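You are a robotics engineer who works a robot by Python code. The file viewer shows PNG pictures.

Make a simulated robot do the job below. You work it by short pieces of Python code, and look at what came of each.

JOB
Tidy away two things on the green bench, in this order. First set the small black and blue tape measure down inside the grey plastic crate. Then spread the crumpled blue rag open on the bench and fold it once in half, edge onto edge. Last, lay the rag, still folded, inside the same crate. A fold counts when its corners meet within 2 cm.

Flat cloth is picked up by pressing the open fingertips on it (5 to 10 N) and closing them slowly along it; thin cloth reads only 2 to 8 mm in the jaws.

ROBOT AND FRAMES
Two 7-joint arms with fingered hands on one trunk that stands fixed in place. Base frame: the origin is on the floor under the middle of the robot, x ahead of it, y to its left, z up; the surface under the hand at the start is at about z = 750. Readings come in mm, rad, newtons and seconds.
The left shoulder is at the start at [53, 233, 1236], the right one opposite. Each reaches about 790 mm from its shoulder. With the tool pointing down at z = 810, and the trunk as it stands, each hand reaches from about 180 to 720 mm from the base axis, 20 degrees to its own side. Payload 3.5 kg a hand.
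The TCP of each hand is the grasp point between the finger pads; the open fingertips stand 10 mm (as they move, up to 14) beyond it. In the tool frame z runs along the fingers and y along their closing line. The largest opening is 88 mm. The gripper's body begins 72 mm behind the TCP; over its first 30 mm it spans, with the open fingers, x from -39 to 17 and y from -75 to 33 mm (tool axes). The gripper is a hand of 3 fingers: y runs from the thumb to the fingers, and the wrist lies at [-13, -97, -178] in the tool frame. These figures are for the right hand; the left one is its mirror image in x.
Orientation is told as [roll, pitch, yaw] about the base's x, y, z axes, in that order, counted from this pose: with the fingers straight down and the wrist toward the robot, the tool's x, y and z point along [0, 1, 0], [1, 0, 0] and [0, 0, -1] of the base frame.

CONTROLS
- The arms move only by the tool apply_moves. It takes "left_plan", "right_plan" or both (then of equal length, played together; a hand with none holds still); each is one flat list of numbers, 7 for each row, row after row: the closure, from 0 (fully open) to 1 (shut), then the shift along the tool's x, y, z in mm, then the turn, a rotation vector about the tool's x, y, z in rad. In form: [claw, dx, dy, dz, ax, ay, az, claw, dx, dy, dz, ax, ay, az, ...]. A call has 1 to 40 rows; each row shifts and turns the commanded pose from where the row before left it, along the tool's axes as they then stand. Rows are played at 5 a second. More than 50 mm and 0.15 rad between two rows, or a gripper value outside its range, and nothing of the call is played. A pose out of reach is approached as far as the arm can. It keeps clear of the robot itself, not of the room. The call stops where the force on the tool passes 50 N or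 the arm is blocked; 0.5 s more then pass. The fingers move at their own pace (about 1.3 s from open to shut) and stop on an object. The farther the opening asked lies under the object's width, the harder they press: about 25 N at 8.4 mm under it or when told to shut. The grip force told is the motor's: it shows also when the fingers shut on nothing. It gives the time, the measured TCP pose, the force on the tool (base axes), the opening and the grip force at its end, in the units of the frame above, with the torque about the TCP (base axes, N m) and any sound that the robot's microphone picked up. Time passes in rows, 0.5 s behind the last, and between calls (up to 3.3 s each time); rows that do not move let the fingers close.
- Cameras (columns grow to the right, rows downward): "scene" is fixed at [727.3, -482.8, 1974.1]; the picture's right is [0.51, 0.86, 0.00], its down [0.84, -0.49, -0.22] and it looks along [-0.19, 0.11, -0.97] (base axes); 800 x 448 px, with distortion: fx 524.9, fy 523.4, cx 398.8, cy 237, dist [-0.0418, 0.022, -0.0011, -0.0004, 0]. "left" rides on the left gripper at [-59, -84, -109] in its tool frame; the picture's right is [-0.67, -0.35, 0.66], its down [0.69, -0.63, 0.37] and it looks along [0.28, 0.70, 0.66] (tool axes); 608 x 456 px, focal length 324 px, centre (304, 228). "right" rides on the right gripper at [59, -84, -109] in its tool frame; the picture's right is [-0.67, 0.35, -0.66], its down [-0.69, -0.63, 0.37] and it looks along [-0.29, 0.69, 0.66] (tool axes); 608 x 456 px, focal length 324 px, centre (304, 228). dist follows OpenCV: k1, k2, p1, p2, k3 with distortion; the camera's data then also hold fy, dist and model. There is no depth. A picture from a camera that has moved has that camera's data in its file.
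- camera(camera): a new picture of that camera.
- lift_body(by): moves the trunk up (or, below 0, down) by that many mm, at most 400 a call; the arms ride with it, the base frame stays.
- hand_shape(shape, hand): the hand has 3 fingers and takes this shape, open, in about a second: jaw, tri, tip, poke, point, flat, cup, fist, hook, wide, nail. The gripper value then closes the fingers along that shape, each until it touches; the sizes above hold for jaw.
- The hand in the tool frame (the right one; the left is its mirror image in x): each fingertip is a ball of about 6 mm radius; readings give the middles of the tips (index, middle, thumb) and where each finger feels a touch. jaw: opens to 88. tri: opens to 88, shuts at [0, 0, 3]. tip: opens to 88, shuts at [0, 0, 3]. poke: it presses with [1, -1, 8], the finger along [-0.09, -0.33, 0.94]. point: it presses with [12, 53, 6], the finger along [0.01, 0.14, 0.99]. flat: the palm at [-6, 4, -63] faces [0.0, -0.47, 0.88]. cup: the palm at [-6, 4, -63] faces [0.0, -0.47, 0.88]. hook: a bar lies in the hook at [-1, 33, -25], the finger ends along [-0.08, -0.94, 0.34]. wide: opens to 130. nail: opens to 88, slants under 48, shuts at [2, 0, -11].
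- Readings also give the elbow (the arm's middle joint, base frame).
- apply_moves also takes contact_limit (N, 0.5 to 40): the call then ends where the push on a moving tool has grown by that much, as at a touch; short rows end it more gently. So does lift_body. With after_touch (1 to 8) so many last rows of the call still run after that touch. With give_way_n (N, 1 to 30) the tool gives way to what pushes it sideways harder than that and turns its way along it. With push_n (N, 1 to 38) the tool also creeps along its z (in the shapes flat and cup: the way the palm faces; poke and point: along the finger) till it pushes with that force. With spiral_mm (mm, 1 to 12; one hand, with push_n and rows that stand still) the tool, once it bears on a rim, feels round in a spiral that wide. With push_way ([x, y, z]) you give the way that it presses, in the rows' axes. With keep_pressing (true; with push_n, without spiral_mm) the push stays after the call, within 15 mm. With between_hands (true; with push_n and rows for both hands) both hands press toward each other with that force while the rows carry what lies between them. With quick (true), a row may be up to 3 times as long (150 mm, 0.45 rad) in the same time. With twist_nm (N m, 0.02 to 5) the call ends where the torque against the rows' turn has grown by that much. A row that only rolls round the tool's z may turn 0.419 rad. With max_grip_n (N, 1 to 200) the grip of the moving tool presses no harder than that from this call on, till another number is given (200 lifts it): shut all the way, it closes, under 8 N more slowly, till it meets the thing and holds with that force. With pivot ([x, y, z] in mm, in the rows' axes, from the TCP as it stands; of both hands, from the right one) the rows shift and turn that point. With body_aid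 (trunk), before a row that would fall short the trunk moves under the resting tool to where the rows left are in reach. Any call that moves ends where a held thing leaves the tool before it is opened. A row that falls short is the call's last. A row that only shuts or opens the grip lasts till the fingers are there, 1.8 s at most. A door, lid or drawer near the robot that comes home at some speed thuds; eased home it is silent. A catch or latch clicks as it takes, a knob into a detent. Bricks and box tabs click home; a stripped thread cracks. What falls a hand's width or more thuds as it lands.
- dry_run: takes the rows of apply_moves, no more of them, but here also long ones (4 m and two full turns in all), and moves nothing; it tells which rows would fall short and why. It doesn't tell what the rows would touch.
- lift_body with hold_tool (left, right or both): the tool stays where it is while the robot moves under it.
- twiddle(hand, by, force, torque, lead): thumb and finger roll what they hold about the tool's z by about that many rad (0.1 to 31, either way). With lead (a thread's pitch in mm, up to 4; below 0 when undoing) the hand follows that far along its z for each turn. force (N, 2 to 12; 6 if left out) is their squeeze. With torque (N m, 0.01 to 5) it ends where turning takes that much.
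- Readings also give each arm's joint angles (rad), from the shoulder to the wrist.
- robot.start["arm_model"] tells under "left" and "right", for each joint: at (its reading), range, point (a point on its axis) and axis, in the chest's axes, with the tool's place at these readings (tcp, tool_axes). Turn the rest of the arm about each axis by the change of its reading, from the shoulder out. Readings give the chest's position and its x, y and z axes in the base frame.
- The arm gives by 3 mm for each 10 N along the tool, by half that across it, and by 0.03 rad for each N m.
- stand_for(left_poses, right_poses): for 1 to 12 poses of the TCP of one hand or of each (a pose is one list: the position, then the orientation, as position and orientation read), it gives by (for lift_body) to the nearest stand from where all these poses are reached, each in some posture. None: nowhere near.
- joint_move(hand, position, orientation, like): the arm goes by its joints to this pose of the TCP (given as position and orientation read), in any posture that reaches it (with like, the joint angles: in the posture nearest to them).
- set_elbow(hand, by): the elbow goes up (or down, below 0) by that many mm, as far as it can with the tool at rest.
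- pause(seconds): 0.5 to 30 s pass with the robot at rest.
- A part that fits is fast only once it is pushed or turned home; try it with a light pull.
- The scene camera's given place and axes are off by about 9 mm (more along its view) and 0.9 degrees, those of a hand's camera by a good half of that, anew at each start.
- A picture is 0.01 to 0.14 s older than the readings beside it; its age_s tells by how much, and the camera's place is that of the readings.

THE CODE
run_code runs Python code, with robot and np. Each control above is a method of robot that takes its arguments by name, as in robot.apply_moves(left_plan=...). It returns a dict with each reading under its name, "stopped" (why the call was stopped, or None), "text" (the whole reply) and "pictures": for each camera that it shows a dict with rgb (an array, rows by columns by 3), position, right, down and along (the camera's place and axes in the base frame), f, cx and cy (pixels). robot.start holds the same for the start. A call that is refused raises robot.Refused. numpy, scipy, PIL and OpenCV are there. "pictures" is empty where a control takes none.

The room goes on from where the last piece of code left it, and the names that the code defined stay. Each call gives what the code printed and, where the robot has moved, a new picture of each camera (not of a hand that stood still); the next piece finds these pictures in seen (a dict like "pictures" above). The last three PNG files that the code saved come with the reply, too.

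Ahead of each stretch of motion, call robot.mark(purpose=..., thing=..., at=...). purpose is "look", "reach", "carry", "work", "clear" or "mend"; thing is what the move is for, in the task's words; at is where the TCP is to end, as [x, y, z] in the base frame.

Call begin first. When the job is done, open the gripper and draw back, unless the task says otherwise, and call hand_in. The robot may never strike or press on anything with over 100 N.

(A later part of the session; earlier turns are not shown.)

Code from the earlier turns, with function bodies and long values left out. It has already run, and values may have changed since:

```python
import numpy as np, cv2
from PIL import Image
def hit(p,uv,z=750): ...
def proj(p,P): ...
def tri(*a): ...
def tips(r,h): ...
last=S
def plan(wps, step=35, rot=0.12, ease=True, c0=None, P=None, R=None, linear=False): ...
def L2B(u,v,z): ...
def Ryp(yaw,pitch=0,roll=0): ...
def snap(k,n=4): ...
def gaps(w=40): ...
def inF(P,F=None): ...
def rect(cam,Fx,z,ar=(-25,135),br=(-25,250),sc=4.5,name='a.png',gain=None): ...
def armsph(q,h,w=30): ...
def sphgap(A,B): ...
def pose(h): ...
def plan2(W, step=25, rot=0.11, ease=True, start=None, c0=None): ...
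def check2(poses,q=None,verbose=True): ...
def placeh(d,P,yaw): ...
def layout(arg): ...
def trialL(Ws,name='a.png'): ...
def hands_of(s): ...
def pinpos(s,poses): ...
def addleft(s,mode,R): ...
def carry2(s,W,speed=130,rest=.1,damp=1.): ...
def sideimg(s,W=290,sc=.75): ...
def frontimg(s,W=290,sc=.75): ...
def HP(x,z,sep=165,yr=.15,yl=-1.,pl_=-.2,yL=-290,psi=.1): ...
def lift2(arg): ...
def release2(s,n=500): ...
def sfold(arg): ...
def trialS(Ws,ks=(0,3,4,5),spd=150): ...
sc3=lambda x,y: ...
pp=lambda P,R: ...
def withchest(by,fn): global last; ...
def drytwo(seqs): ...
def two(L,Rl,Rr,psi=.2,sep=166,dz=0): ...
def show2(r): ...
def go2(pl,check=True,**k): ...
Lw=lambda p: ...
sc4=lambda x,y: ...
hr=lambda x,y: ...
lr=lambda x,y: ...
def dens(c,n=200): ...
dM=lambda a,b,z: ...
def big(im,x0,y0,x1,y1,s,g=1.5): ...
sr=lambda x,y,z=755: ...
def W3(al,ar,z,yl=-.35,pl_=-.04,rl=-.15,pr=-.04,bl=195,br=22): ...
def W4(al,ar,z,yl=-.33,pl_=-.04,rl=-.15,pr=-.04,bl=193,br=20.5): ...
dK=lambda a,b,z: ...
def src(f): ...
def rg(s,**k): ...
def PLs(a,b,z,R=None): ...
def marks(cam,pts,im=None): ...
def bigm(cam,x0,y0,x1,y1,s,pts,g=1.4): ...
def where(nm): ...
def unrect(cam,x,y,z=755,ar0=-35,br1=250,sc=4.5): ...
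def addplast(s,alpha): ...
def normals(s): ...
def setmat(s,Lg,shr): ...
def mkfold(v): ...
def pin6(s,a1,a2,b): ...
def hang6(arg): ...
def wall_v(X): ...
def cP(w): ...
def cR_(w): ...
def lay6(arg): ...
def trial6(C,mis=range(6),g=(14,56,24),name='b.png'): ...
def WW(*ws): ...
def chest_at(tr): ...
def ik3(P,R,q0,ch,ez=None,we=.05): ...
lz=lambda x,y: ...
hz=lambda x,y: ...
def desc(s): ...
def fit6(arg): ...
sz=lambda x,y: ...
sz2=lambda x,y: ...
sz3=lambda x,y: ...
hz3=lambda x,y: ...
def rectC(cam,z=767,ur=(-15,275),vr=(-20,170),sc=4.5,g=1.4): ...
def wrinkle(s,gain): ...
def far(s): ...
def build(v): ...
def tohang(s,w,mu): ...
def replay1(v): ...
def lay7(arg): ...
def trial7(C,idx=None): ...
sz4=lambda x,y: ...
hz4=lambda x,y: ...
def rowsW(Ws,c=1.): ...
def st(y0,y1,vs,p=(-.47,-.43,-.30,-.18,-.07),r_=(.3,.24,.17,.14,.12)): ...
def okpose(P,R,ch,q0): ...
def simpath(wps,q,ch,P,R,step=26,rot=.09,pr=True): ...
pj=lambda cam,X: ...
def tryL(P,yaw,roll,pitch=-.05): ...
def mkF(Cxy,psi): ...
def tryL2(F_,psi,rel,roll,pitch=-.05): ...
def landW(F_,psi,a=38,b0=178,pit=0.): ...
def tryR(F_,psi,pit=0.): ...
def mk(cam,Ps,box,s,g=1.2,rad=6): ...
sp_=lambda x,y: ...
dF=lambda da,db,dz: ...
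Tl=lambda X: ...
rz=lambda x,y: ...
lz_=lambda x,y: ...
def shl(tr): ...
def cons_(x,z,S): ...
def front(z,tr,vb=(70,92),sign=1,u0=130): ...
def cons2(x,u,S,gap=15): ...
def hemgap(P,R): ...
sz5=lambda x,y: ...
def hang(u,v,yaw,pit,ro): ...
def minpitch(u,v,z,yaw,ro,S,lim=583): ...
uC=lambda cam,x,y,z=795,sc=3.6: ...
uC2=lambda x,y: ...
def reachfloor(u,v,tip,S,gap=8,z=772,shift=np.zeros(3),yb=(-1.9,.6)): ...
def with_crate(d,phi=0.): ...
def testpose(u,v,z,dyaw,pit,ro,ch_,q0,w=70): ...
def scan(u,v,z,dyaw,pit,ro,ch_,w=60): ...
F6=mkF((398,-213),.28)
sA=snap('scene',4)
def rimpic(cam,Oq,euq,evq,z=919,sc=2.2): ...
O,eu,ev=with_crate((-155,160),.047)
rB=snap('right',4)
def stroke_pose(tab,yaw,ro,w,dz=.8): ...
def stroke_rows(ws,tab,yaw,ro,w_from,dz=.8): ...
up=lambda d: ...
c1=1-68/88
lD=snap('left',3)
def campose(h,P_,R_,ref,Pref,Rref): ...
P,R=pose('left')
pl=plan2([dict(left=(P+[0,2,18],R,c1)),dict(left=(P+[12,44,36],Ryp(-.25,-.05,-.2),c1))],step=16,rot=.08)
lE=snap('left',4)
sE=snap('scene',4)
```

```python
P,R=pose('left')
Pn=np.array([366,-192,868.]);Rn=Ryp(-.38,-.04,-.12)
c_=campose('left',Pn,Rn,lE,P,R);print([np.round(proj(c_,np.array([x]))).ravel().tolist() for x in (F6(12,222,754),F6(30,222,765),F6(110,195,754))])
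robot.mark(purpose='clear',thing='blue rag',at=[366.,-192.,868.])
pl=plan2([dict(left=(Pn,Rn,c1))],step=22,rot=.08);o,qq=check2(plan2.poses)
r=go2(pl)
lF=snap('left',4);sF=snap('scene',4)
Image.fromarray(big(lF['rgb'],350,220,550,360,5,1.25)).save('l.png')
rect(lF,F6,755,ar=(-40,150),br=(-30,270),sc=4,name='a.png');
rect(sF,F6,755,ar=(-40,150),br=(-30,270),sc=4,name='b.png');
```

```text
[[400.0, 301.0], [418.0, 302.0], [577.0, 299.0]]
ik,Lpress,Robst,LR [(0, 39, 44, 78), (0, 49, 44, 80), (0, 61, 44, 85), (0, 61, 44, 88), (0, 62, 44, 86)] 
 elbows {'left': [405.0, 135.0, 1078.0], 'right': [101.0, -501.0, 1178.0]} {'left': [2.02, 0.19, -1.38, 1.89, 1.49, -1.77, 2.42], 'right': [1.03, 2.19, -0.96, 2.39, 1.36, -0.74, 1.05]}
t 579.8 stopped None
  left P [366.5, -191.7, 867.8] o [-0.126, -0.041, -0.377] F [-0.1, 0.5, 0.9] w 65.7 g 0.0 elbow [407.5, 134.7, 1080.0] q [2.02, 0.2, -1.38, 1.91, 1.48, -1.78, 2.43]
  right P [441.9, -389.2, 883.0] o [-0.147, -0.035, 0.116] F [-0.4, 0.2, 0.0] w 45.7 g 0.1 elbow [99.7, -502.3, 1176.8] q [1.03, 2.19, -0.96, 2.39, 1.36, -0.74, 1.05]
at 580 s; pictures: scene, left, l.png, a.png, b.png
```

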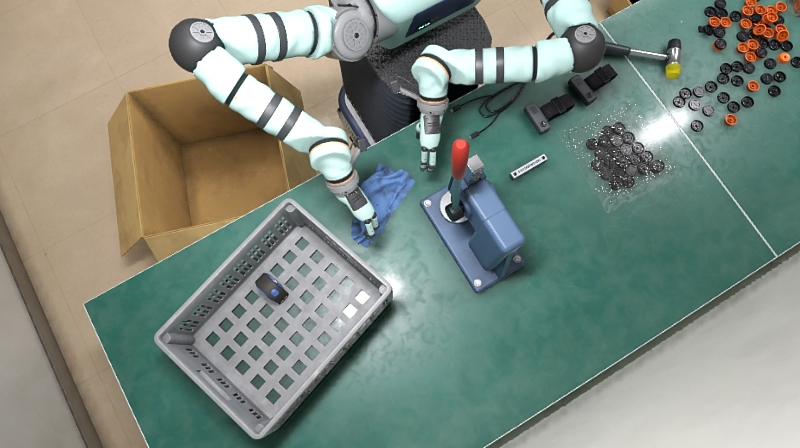

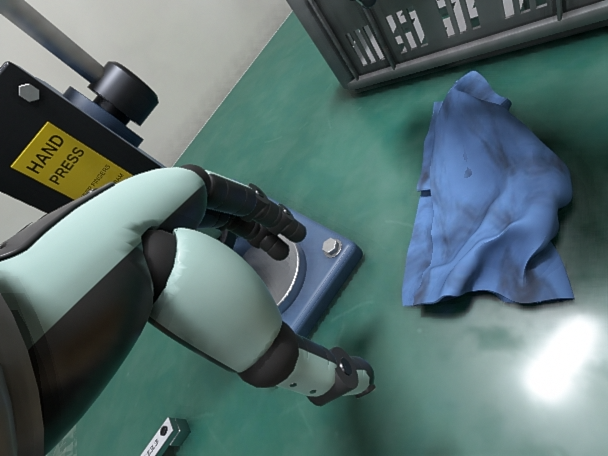

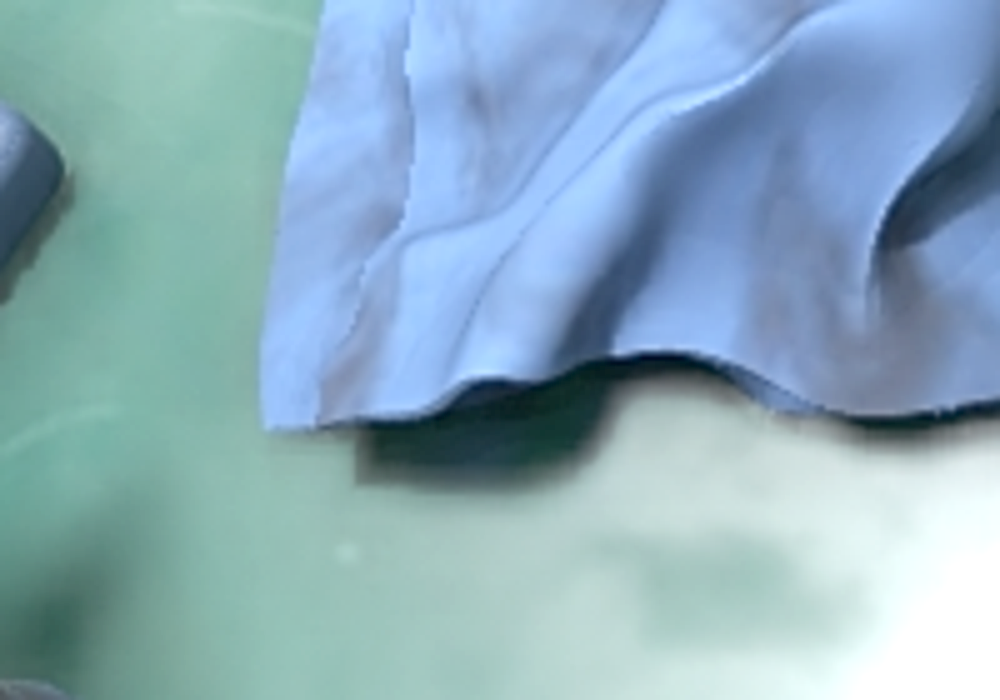

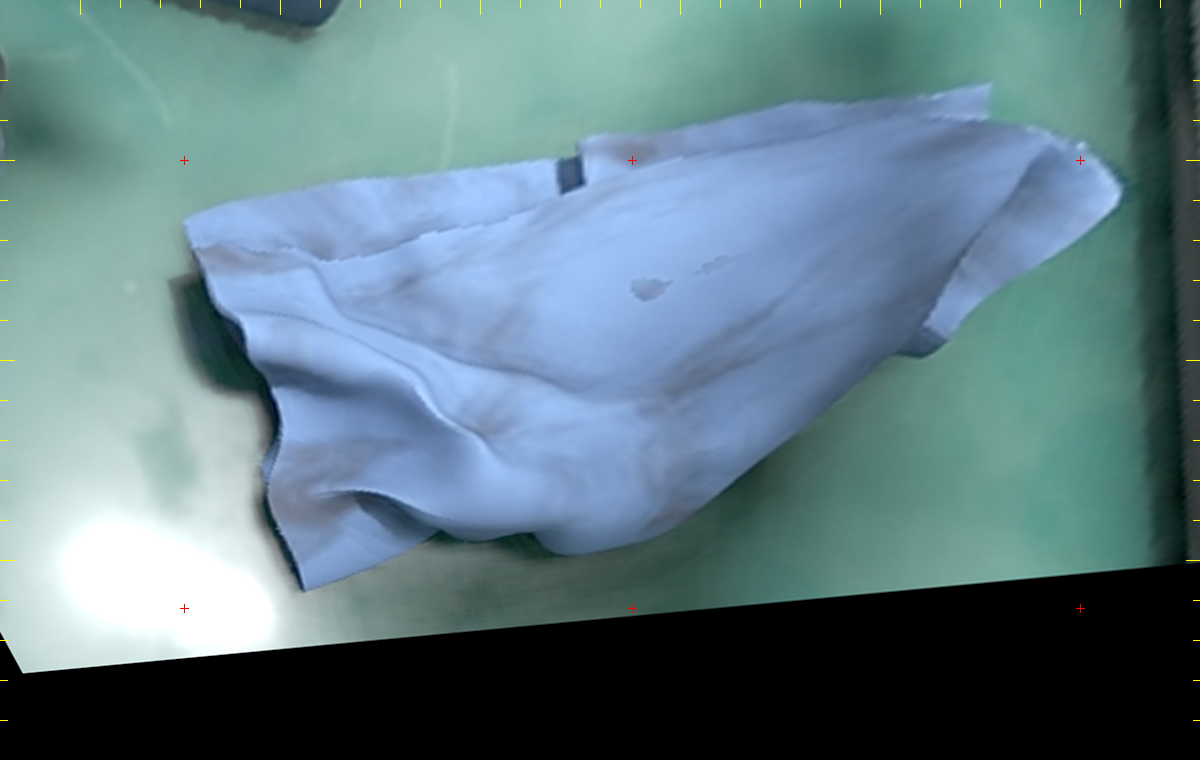

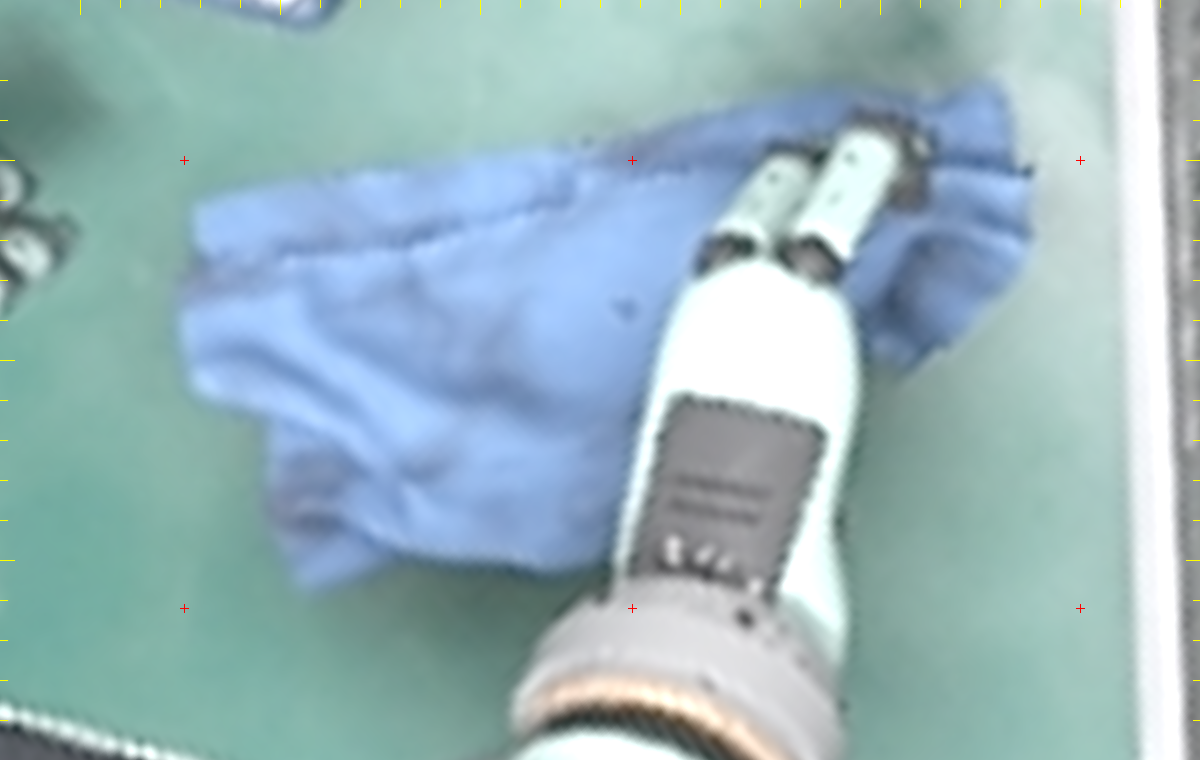

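```python
for nm,a,b in (('C',(326,326.7),(350+264/5,220+430/5)),('D',(332.3,329),(350+320/5,220+424/5))):
    X,e=tri((lE,a),(lF,b));print(nm,inF(X,F6),e)
rF=snap('right',4)
Image.fromarray(big(rF['rgb'],90,270,240,410,7,1.1)).save('r.png')
Image.fromarray(big(sF['rgb'],340,205,390,255,18,1.25)).save('s.png')
rect(rF,F6,755,ar=(-40,150),br=(-30,270),sc=4,name='a.png');print(inF(rF['position'],F6))
```

```text
C [ 10.4 222.5 744.1] [0.1, 0.1]
D [ 24.5 222.4 758.2] [0.1, 0.1]
[ 82.  132.  981.5]
at 580 s; pictures: r.png, s.png, a.png
```

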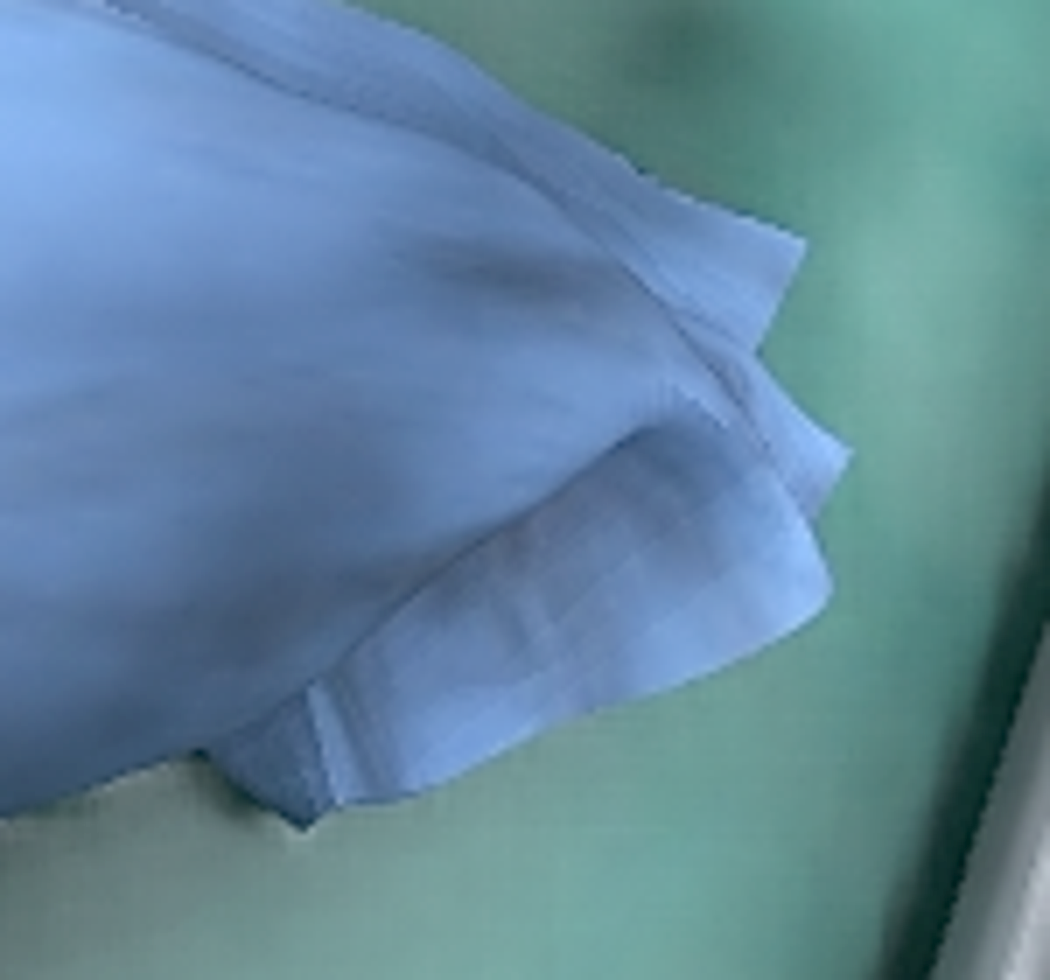

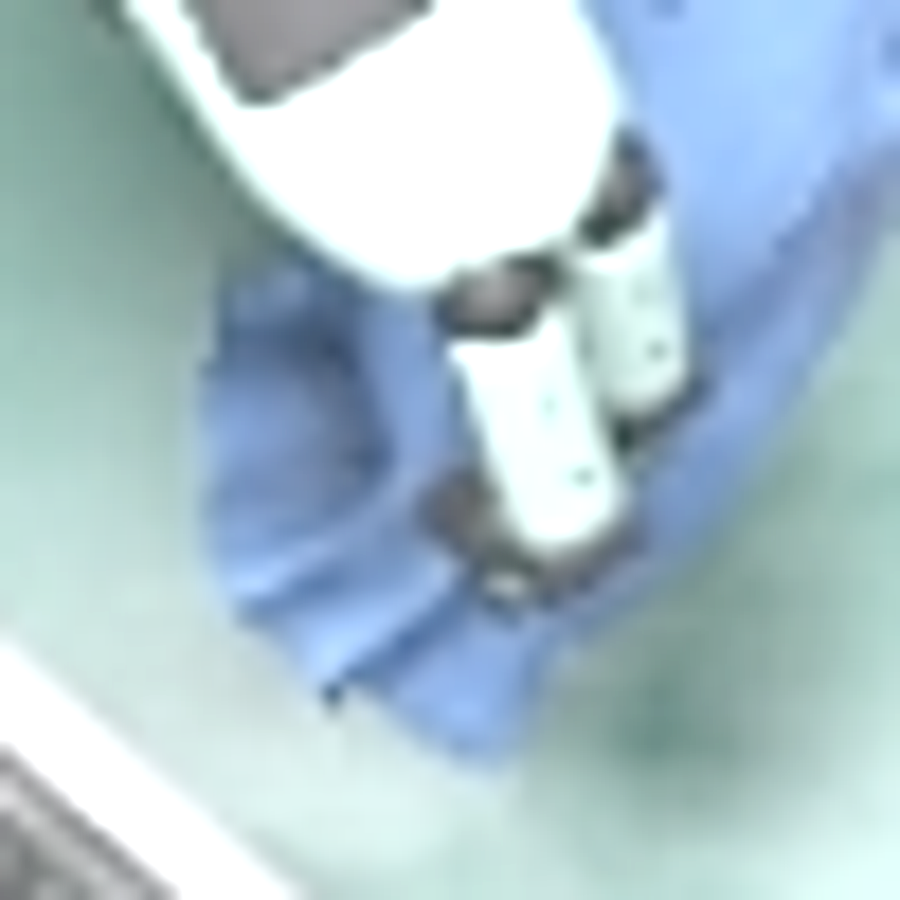

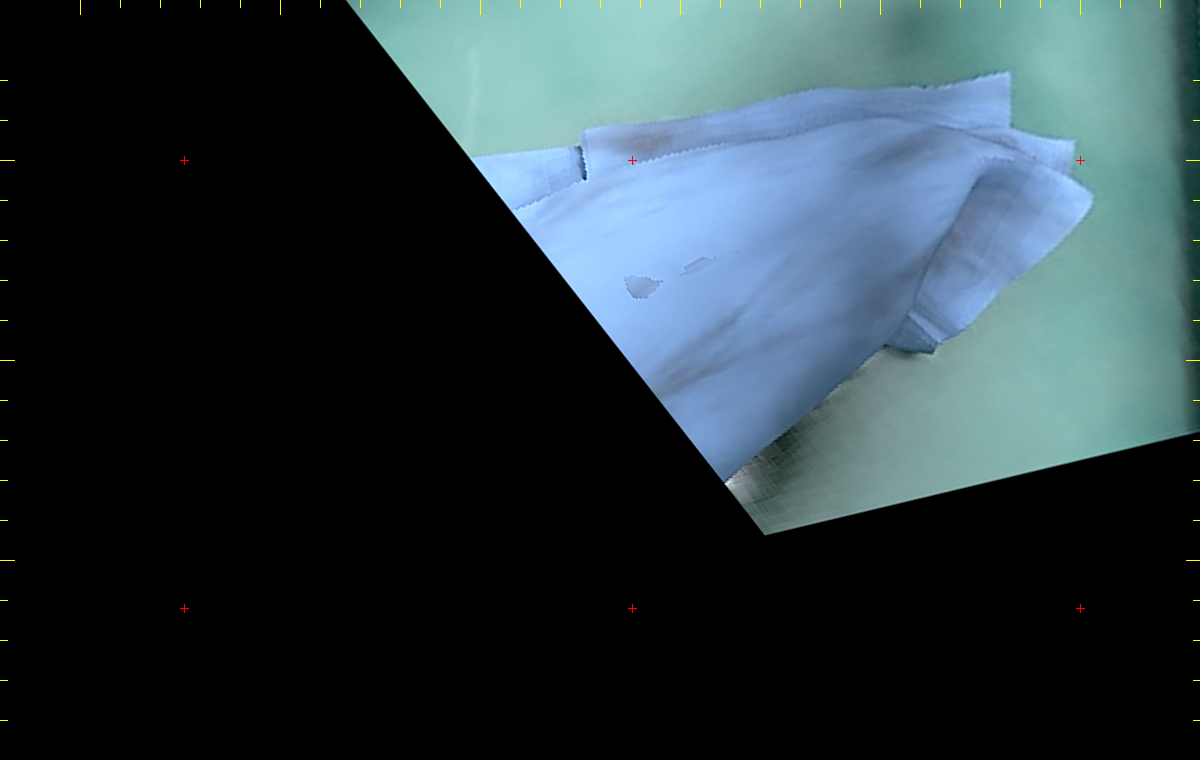

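```python
def scpix(a,b,cam,F=F6,z=755): return np.array(proj(cam,F(a,b,z)[None])).ravel()
# before the stroke
for nm,uvr,ab in (('A',(198.2,320.8),(-7.5,17.5)),('B',(210.8,341.8),(10,13)),('crest',(207.7,361.5),(25,15))):
    X,e=tri((rB,uvr),(sA,scpix(*ab,sA)));print('before',nm,inF(X,F6),e)
for nm,uvr,ab in (('A',(90+806/7,270+240/7),(-20.5,20)),('B',(90+852/7,270+452/7),(3.5,12.5)),('crest',(90+832/7,270+595/7),(22,13)),('ncc',(90+305/7,270+830/7),(52,44))):
    X,e=tri((rF,uvr),(sF,scpix(*ab,sF)));print('after',nm,inF(X,F6),e)
rect(sA,F6,755,ar=(-40,70),br=(-10,100),sc=8,name='a.png');rect(sF,F6,755,ar=(-40,70),br=(-10,100),sc=8,name='b.png');
```

```text
before A [ -8.   17.2 757.3] [0.1, 0.1]
before B [  6.2  10.5 774.7] [0.4, 0.4]
before crest [ 20.   11.3 781.7] [1.1, 1.1]
after A [-20.8  19.3 758.3] [0.3, 0.3]
after B [  0.8  10.3 770.6] [0.5, 0.5]
after crest [ 16.9  10.3 778.6] [0.0, 0.0]
after ncc [ 49.7  41.9 767. ] [0.7, 0.7]
at 580 s; pictures: a.png, b.png
```

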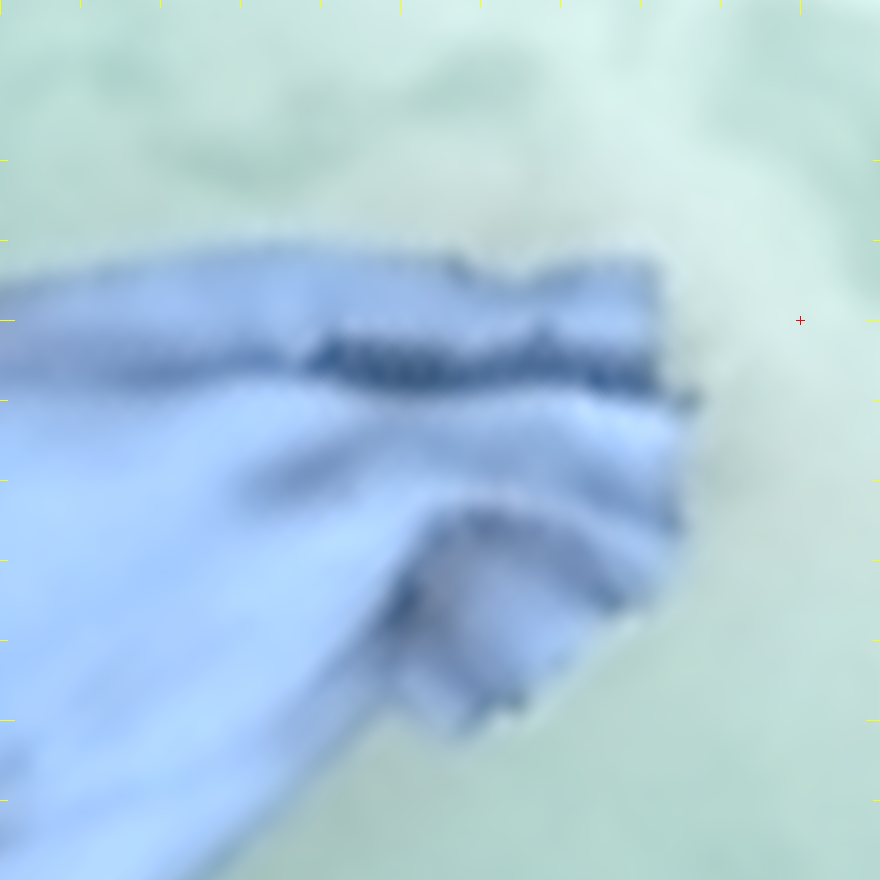

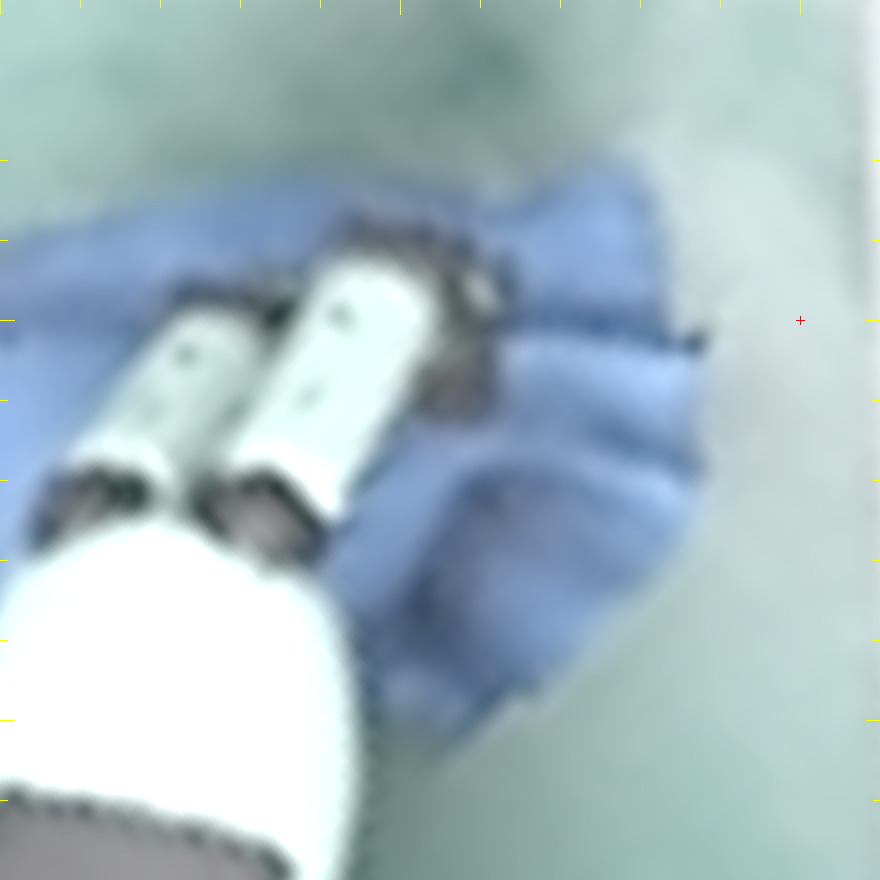

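```python
ch={k:last[k] for k in ('chest position','chest axes')}
yev=np.arctan2(ev[1],ev[0]);yeu=np.arctan2(eu[1],eu[0])
q=np.array(last['right_joint angles']);P,R=pose('right')
pk=F6(27,36,762);Rk=Ryp(-1.2,0,0)
q1=simpath([(F6(20,45,850),Ryp(-.4,0,0),.6),(F6(27,42,815),Rk,.6),(pk,Rk,.6)],q,ch,P,R);print('pick',gaps(45))
u=168
wps=[(F6(35,60,860),Ryp(-1.2,0,0),1),(F6(35,90,960),Ryp(-1.2,-.1,0),1),(F6(10,50,1085),Ryp(-1.22,-.25,0),1),(L2B(150,20,1130),Ryp(yev,-.35,0),1),(L2B(u,150,1090),Ryp(yev,-.45,0),1),(L2B(u,320,975),Ryp(yev,-.6,0),1)]
q2=simpath(wps,q1,ch,pk,Rk);print(gaps(10))
wps2=[(L2B(u,290,935),Ryp(yev,-.5,0),1),(L2B(u,240,890),Ryp(yev,-.35,0),1),(L2B(u,180,835),Ryp(yev,-.15,0),1),(L2B(u,125,790),Ryp(yev,.05,0),1),(L2B(u,100,778),Ryp(yev,.15,0),1)]
q3=simpath(wps2,q2,ch,*plan.poses[-1]);print(gaps(10))
for v in (110,200,280):
  for dy,pit,ro in ((0,0,0),(0,0,-.3),(-.4,0,-.3),(-.6,-.1,-.4),(-.9,-.1,-.3)):
    print(v,dy,pit,ro,testpose(195,v,776,dy,pit,ro,ch,q3,w=50))
```

```text
n 18 err 0.0 press 106 wall 68 margin 0.05 hand 11 elbow [[105, -504, 1176], [123, -513, 1159], [162, -524, 1118], [204, -523, 1073]] ([211, -523, 1048], 291) [ 0.98  1.62 -1.06  2.31  1.49 -1.98  2.94]
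pick [41, 38, 35, 32, 30, 27, 24, 22, 20, 19, 17, 16, 15, 14, 13, 11, 8, 6]
 n 33 err 19.4 press 62 wall 77 margin 0.03 hand 14 elbow [[209, -524, 1056], [199, -493, 1182], [188, -485, 1205], [191, -479, 1213], [200, -492, 1184], [219, -493, 1167], [268, -480, 1138]] ([291, -473, 1115], 563) [ 1.92  1.44 -2.15  0.8   1.16 -0.95  1.84]
[14, 19, 26, 32, 41, 53, 48, 44, 42, 41, 44, 34, 25, 19, 18, 28, 46, 69, 88, 100, 114, 130, 147, 166, 179, 169, 159, 148, 134, 109, 85, 61, 49]
 n 13 err 0.0 press 211 wall 25 margin 0.4 hand 15 elbow [[288, -475, 1116], [262, -489, 1122], [261, -492, 1115]] ([260, -493, 1114], 479) [ 1.89  1.56 -2.14  1.44  1.7  -1.12  1.97]
[41, 36, 44, 48, 41, 33, 27, 21, 17, 15, 15, 15, 15]
110 0 0 0 {'err': np.float64(0.0), 'fore': 39, 'hand': (18, 12), 'wr': 527, 'E': [239, -511, 1073], 'margin': 0.03, 'q': [1.4, 1.6, -1.7, 1.1, 2.8, -0.7, -0.8]}
110 0 0 -0.3 {'err': np.float64(0.0), 'fore': 44, 'hand': (7, 6), 'wr': 484, 'E': [238, -503, 1117], 'margin': 0.22, 'q': [1.9, 1.6, -2.3, 1.4, 2.4, -0.2, -0.7]}
110 -0.4 0 -0.3 {'err': np.float64(0.0), 'fore': 16, 'hand': (-20, 6), 'wr': 467, 'E': [246, -498, 1120], 'margin': 0.24, 'q': [2.0, 1.6, -2.3, 1.5, 1.2, -0.5, 0.9]}
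110 -0.6 -0.1 -0.4 {'err': np.float64(0.0), 'fore': -22, 'hand': (-24, 0), 'wr': 449, 'E': [259, -492, 1120], 'margin': 0.22, 'q': [2.0, 1.6, -2.3, 1.6, 0.9, -0.8, 1.5]}
110 -0.9 -0.1 -0.3 {'err': np.float64(0.0), 'fore': -20, 'hand': (-23, 6), 'wr': 459, 'E': [275, -482, 1120], 'margin': 0.24, 'q': [2.0, 1.5, -2.3, 1.6, 1.1, -0.9, 1.7]}
200 0 0 0 {'err': np.float64(12.9), 'fore': 24, 'hand': (18, 12), 'wr': 590, 'E': [313, -463, 995], 'margin': 0.16, 'q': [1.3, 1.2, -1.6, 0.2, -0.7, 1.3, 1.5]}
200 0 0 -0.3 {'err': np.float64(0.0), 'fore': 50, 'hand': (18, 12), 'wr': 562, 'E': [298, -476, 1079], 'margin': 0.03, 'q': [1.8, 1.4, -2.5, 0.8, 0.2, 0.6, 1.3]}
200 -0.4 0 -0.3 {'err': np.float64(0.0), 'fore': 65, 'hand': (19, 12), 'wr': 542, 'E': [296, -473, 1099], 'margin': 0.03, 'q': [1.9, 1.4, -2.5, 1.0, 2.7, -0.3, -0.5]}
200 -0.6 -0.1 -0.4 {'err': np.float64(0.0), 'fore': 45, 'hand': (23, 12), 'wr': 521, 'E': [295, -472, 1107], 'margin': 0.03, 'q': [1.9, 1.4, -2.5, 1.2, 1.1, -0.3, 1.2]}
200 -0.9 -0.1 -0.3 {'err': np.float64(0.0), 'fore': 45, 'hand': (29, 13), 'wr': 529, 'E': [310, -461, 1105], 'margin': 0.03, 'q': [1.9, 1.3, -2.5, 1.1, 1.4, -0.5, 1.3]}
280 0 0 0 {'err': np.float64(66.5), 'fore': 18, 'hand': (16, 2), 'wr': 590, 'E': [304, -470, 994], 'margin': 0.16, 'q': [1.3, 1.2, -1.6, 0.2, -0.6, 1.1, 1.5]}
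280 0 0 -0.3 {'err': np.float64(32.8), 'fore': 17, 'hand': (18, 12), 'wr': 590, 'E': [310, -464, 990], 'margin': 0.16, 'q': [1.3, 1.2, -1.6, 0.2, -0.6, 0.9, 1.4]}
280 -0.4 0 -0.3 {'err': np.float64(16.6), 'fore': 20, 'hand': (19, 12), 'wr': 590, 'E': [322, -454, 991], 'margin': 0.16, 'q': [1.3, 1.2, -1.6, 0.2, 2.6, -0.7, -0.7]}
280 -0.6 -0.1 -0.4 {'err': np.float64(0.1), 'fore': 30, 'hand': (23, 12), 'wr': 587, 'E': [326, -453, 1014], 'margin': 0.03, 'q': [1.5, 1.2, -2.3, 0.4, 2.8, -0.4, -0.4]}
280 -0.9 -0.1 -0.3 {'err': np.float64(3.1), 'fore': 12, 'hand': (28, 12), 'wr': 590, 'E': [338, -437, 987], 'margin': 0.16, 'q': [1.4, 1.1, -1.6, 0.2, 2.0, -0.7, 0.2]}
at 580 s; pictures: none, as the robot has not moved
```

```python
q=np.array(last['right_joint angles']);P,R=pose('right')
pk=F6(10,38,762);Rk=Ryp(.15,-.02,-.15)
q1=simpath([(pk,Rk,.7)],q,ch,P,R);print('pick',gaps(40))
q2=simpath([(pk+[-2,14,60],Rk,1),(np.array([436,-385,900.]),Ryp(.05,0,-.1),1),(np.array([430,-410,950.]),Ryp(-.25,.05,0),1)],q1,ch,pk,Rk);print(gaps(10))
Pa,Ra=plan.poses[-1]
for pit_end,ro_end,yw in ((.4,0,-.3),(.45,-.2,-.3),(.35,.2,-.3),(.45,0,0)):
    wps=[(np.array([425,-420,925.]),Ryp(-.3,.05,0),1),(np.array([415,-370,912.]),Ryp(-.3,.15,0),1),(np.array([402,-310,872.]),Ryp(yw,.3,ro_end*.5),1),(np.array([390,-262,822.]),Ryp(yw,pit_end,ro_end),1),(np.array([382,-232,785.]),Ryp(yw,pit_end,ro_end),1)]
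    q3=simpath(wps,q2,ch,Pa,Ra);print(gaps(10))
PL,RL=pose('left')
for Pn,Rn in (((385,-60,975),Ryp(-.8,-.04,0)),((400,-30,1000),Ryp(-.8,-.04,0)),((400,-40,985),Ryp(-1.0,-.15,0))):
    c_=campose('left',np.array(Pn,float),Rn,lF,PL,RL);print([np.round(proj(c_,np.array([x],float))).ravel().tolist() for x in ((400,-410,755),(430,-400,930),(380,-220,755))])
    pl=plan2([dict(left=(np.array([372,-140,940.]),Ryp(-.55,-.04,-.05),c1)),dict(left=(np.array(Pn,float),Rn,c1))]);o,qq=check2(plan2.poses,verbose=False)
    print(min(x[1] for x in o),sphgap(armsph(qq['left'],'left'),armsph(q3,'right')),qq['left'].round(2))
```

```text
n 6 err 0.0 press 187 wall 49 margin 0.13 hand 32 elbow [[109, -506, 1172], [153, -526, 1114]] ([153, -526, 1114], 292) [ 0.87  1.92 -1.17  2.3   0.71 -0.7   1.4 ]
pick [42, 41, 37, 34, 32, 32]
 n 10 err 0.0 press 178 wall 58 margin 0.11 hand 35 elbow [[149, -525, 1121], [97, -500, 1183]] ([76, -487, 1201], 297) [ 1.07  2.3  -0.81  2.28  1.88 -0.99  1.16]
[36, 43, 48, 51, 52, 49, 46, 40, 36, 35]
 n 12 err 0.0 press 79 wall 65 margin 0.05 hand 18 elbow [[77, -487, 1201], [156, -520, 1133], [248, -508, 1021]] ([254, -505, 1010], 250) [ 1.03  1.41 -0.88  2.47  1.72 -1.83  2.19]
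[23, 22, 43, 65, 78, 94, 87, 70, 50, 36, 23, 18]
 n 12 err 0.0 press 51 wall 50 margin 0.09 hand 15 elbow [[77, -487, 1201], [172, -523, 1116], [287, -485, 1013]] ([292, -480, 1004], 269) [ 1.2   1.29 -1.02  2.39  1.92 -2.11  2.27]
[23, 22, 43, 65, 80, 90, 82, 71, 51, 36, 19, 15]
 n 12 err 2.8 press 108 wall 84 margin 0.03 hand 21 elbow [[77, -487, 1201], [141, -516, 1149], [182, -449, 825]] ([178, -422, 799], 245) [ 0.41  0.69 -0.01  2.48  1.97 -2.74  2.32]
[23, 22, 43, 64, 76, 90, 92, 70, 50, 35, 26, 21]
 n 13 err 0.0 press 69 wall 67 margin 0.1 hand 15 elbow [[77, -487, 1201], [136, -514, 1155], [235, -515, 1045]] ([254, -505, 1015], 262) [ 1.05  1.43 -0.89  2.42  1.75 -1.72  1.79]
[23, 22, 44, 65, 77, 90, 96, 89, 69, 48, 34, 19, 15]
[[480.0, 65.0], [387.0, -42.0], [489.0, 197.0]]
58 81 [ 1.93  0.72 -1.04  2.24  1.77 -1.71  1.72]
[[500.0, 56.0], [417.0, -49.0], [513.0, 181.0]]
57 122 [ 1.91  0.83 -0.96  2.24  1.87 -1.71  1.61]
[[459.0, 102.0], [368.0, 20.0], [493.0, 206.0]]
58 105 [ 1.75  0.83 -0.89  2.29  1.7  -1.54  1.34]
at 580 s; pictures: none, as the robot has not moved
```

```python
cR=1-42/130
P,R=pose('right')
W=[dict(left=(np.array([372,-140,940.]),Ryp(-.55,-.04,-.05),c1),right=(F6(8,40,850),Ryp(.14,-.03,-.15),cR)),
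   dict(left=(np.array([400,-40,985.]),Ryp(-1.0,-.15,0),c1),right=(F6(10,38,806),Rk,cR))]
pl=plan2(W,step=26,rot=.1);o,qq=check2(plan2.poses)
robot.mark(purpose='mend',thing='blue rag',at=[float(x) for x in pk])
r=go2(pl);print([inF(t,F6) for t in tips(r,'right')])
rG=snap('right',4)
Image.fromarray(big(rG['rgb'],100,190,400,456,3,1.15)).save('r.png')
rect(rG,F6,755,ar=(-40,110),br=(-30,130),sc=6,name='a.png');
```

```text
ik,Lpress,Robst,LR [(0, 61, 43, 86), (0, 61, 42, 88), (0, 60, 42, 94), (0, 59, 41, 105), (0, 58, 40, 121), (0, 59, 39, 142), (0, 61, 36, 168), (0, 64, 34, 197), (0, 73, 32, 227), (0, 79, 32, 244)] 
 elbows {'left': [402.0, 340.0, 1069.0], 'right': [134.0, -519.0, 1142.0]} {'left': [1.75, 0.83, -0.89, 2.29, 1.7, -1.54, 1.34], 'right': [0.94, 2.03, -1.12, 2.35, 0.93, -0.68, 1.26]}
t 582.5 stopped None
  left P [399.9, -41.7, 985.1] o [0.005, -0.154, -0.999] F [0.6, -0.3, 0.2] w 65.7 g 0.0 elbow [401.4, 342.2, 1078.3] q [1.78, 0.84, -0.9, 2.3, 1.7, -1.54, 1.35]
  right P [440.1, -395.7, 807.6] o [-0.15, -0.023, 0.149] F [-0.4, 0.1, -0.7] w 42.0 g 0.1 elbow [128.7, -517.8, 1143.5] q [0.93, 2.05, -1.1, 2.36, 0.94, -0.67, 1.26]
[array([-17.2,  38.3, 802.8]), array([-15.8,  23. , 807.2]), array([ 37.4,  40. , 805.6])]
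at 582 s; pictures: scene, right, left, r.png, a.png
```

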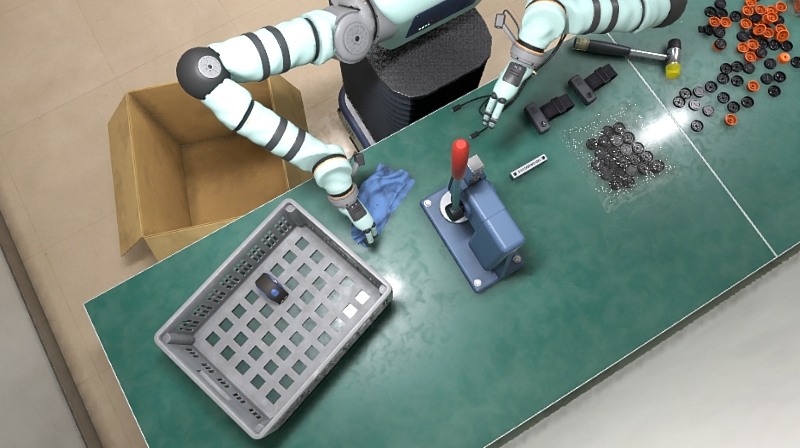

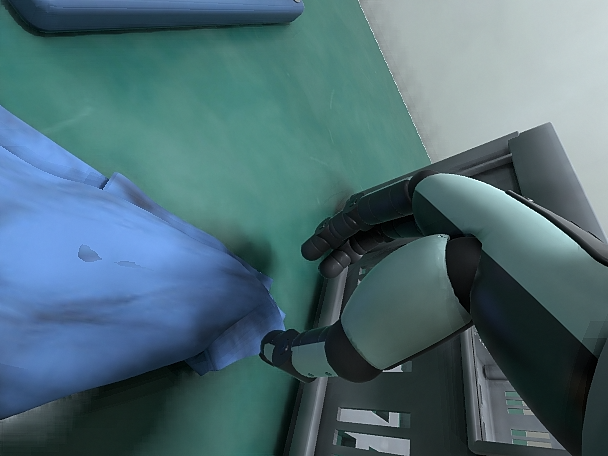

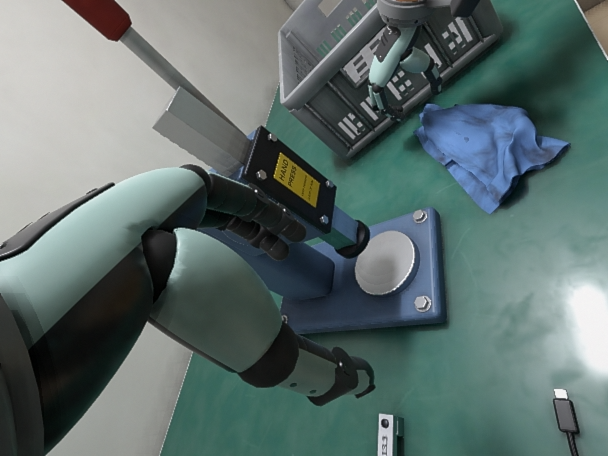

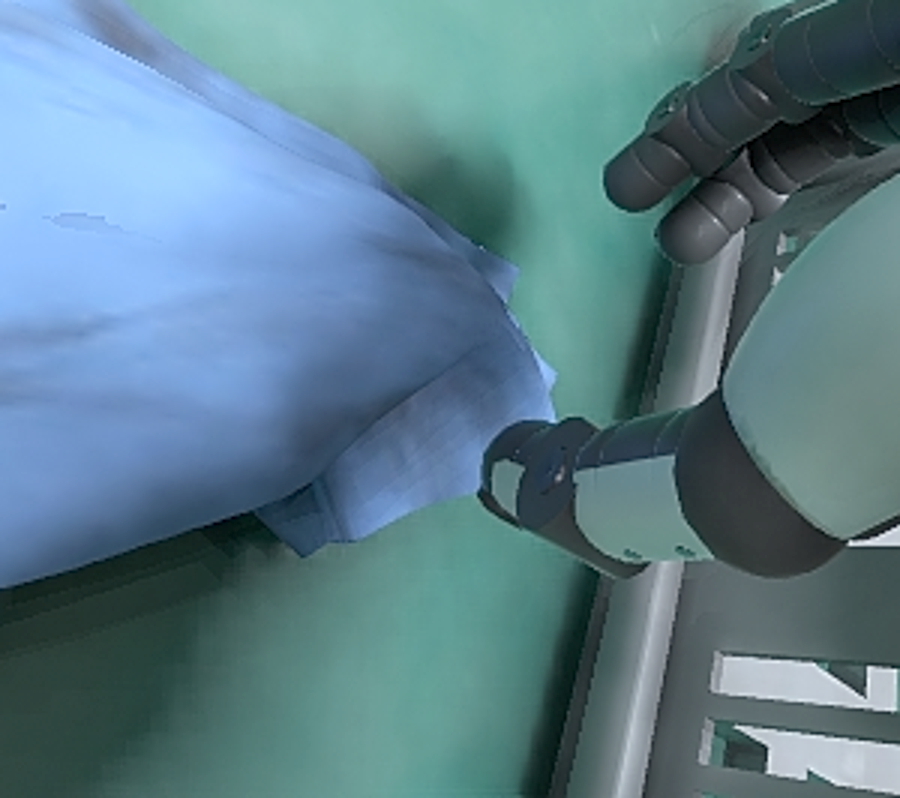

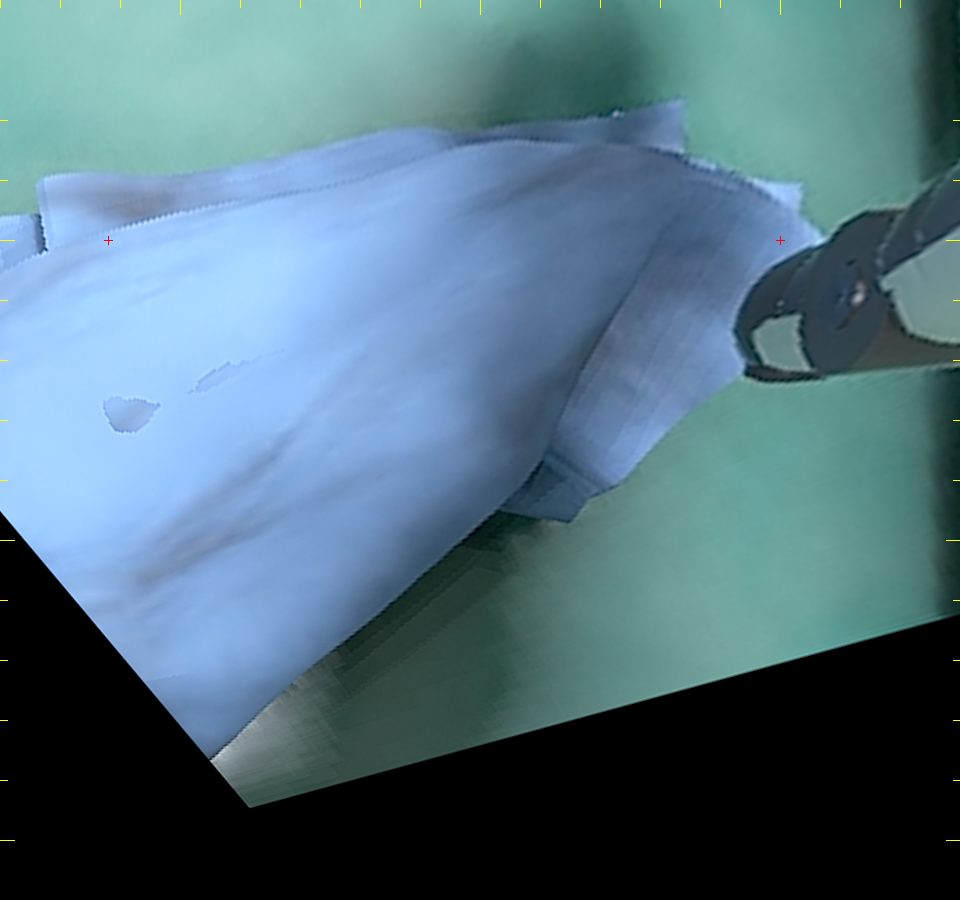

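```python
for nm,a,b in (('A',(90+806/7,270+240/7),(100+518/3,190+267/3)),('B',(90+852/7,270+452/7),(100+557/3,190+373/3)),('ncc',(90+305/7,270+830/7),(100+303/3,190+557/3)),('k',(90+315/7,270+682/7),(100+322/3,190+478/3)),('hol',(90+655/7,270+425/7),(100+490/3,190+340/3)),('n2',(90+345/7,270+803/7),(100+345/3,190+540/3))):
    X,e=tri((rF,a),(rG,b));print(nm,inF(X,F6),e)
lG=snap('left',4);Image.fromarray(big(lG['rgb'],400,80,590,230,6,1.15)).save('l.png')
```

```text
A [-19.6  20.2 760.5] [0.0, 0.0]
B [  2.1  11.5 773.1] [0.1, 0.1]
ncc [ 49.8  40.9 765.4] [0.2, 0.2]
k [ 42.4  50.9 777.1] [0.4, 0.4]
hol [ 14.8  39.7 788. ] [0.2, 0.2]
n2 [ 49.7  46.1 782.3] [0.1, 0.1]
at 582 s; pictures: l.png
```

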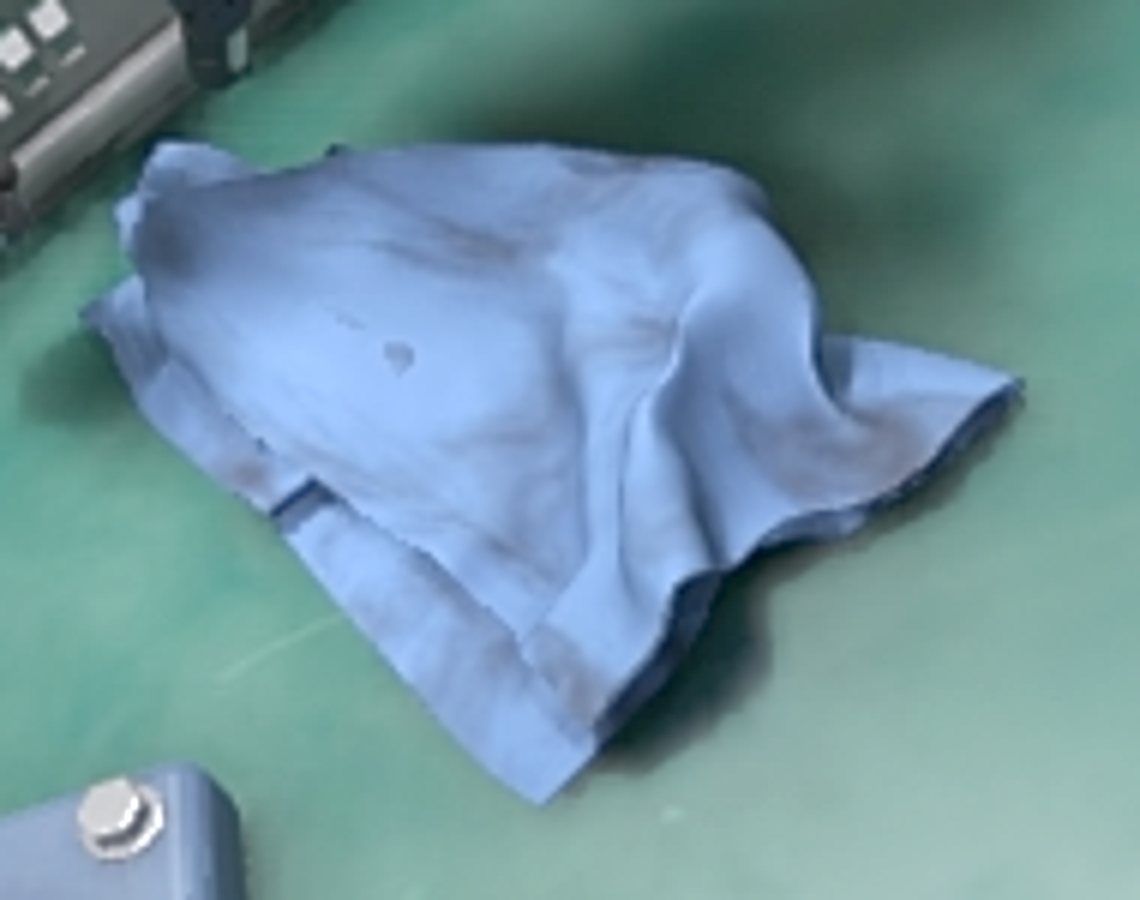

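```python
cR=1-38/130
pk=F6(11,39,762);Rk=Ryp(.15,0.,-.15)
p1=plan([(pk+[0,0,12],Rk,cR)],step=12,c0=cR)
p2=plan([(pk-[0,0,5],Rk,cR)],step=3,c0=cR,P=pk+[0,0,12],R=Rk,ease=False)
r=go2(dict(right_plan=p1+p2),contact_limit=3,max_grip_n=14);print([inF(t,F6) for t in tips(r,'right')],r.get('right_touch'))
rG2=snap('right',3)
Image.fromarray(big(rG2['rgb'],130,170,430,440,3,1.15)).save('r.png')
```

```text
t 585.6 stopped stopped in row 10 (right hand): the force on the tool changed by as much as was asked; the commanded pose now lies on the row's line, as far along as the tool got
  left P [399.9, -41.6, 985.0] o [0.003, -0.153, -1.0] F [1.3, 0.4, -0.4] w 65.7 g 0.1 elbow [401.4, 342.2, 1078.3] q [1.78, 0.84, -0.9, 2.3, 1.7, -1.54, 1.36]
  right P [438.5, -394.6, 761.1] o [-0.153, 0.002, 0.149] F [-0.2, 0.6, 0.6] w 38.2 g 0.0 elbow [149.2, -525.3, 1115.4] q [0.87, 1.94, -1.14, 2.32, 0.78, -0.71, 1.36]
[array([-13.5,  39.7, 757.9]), array([-12.4,  26. , 759.1]), array([ 37. ,  40.7, 758.8])] None
at 586 s; pictures: scene, right, r.png
```

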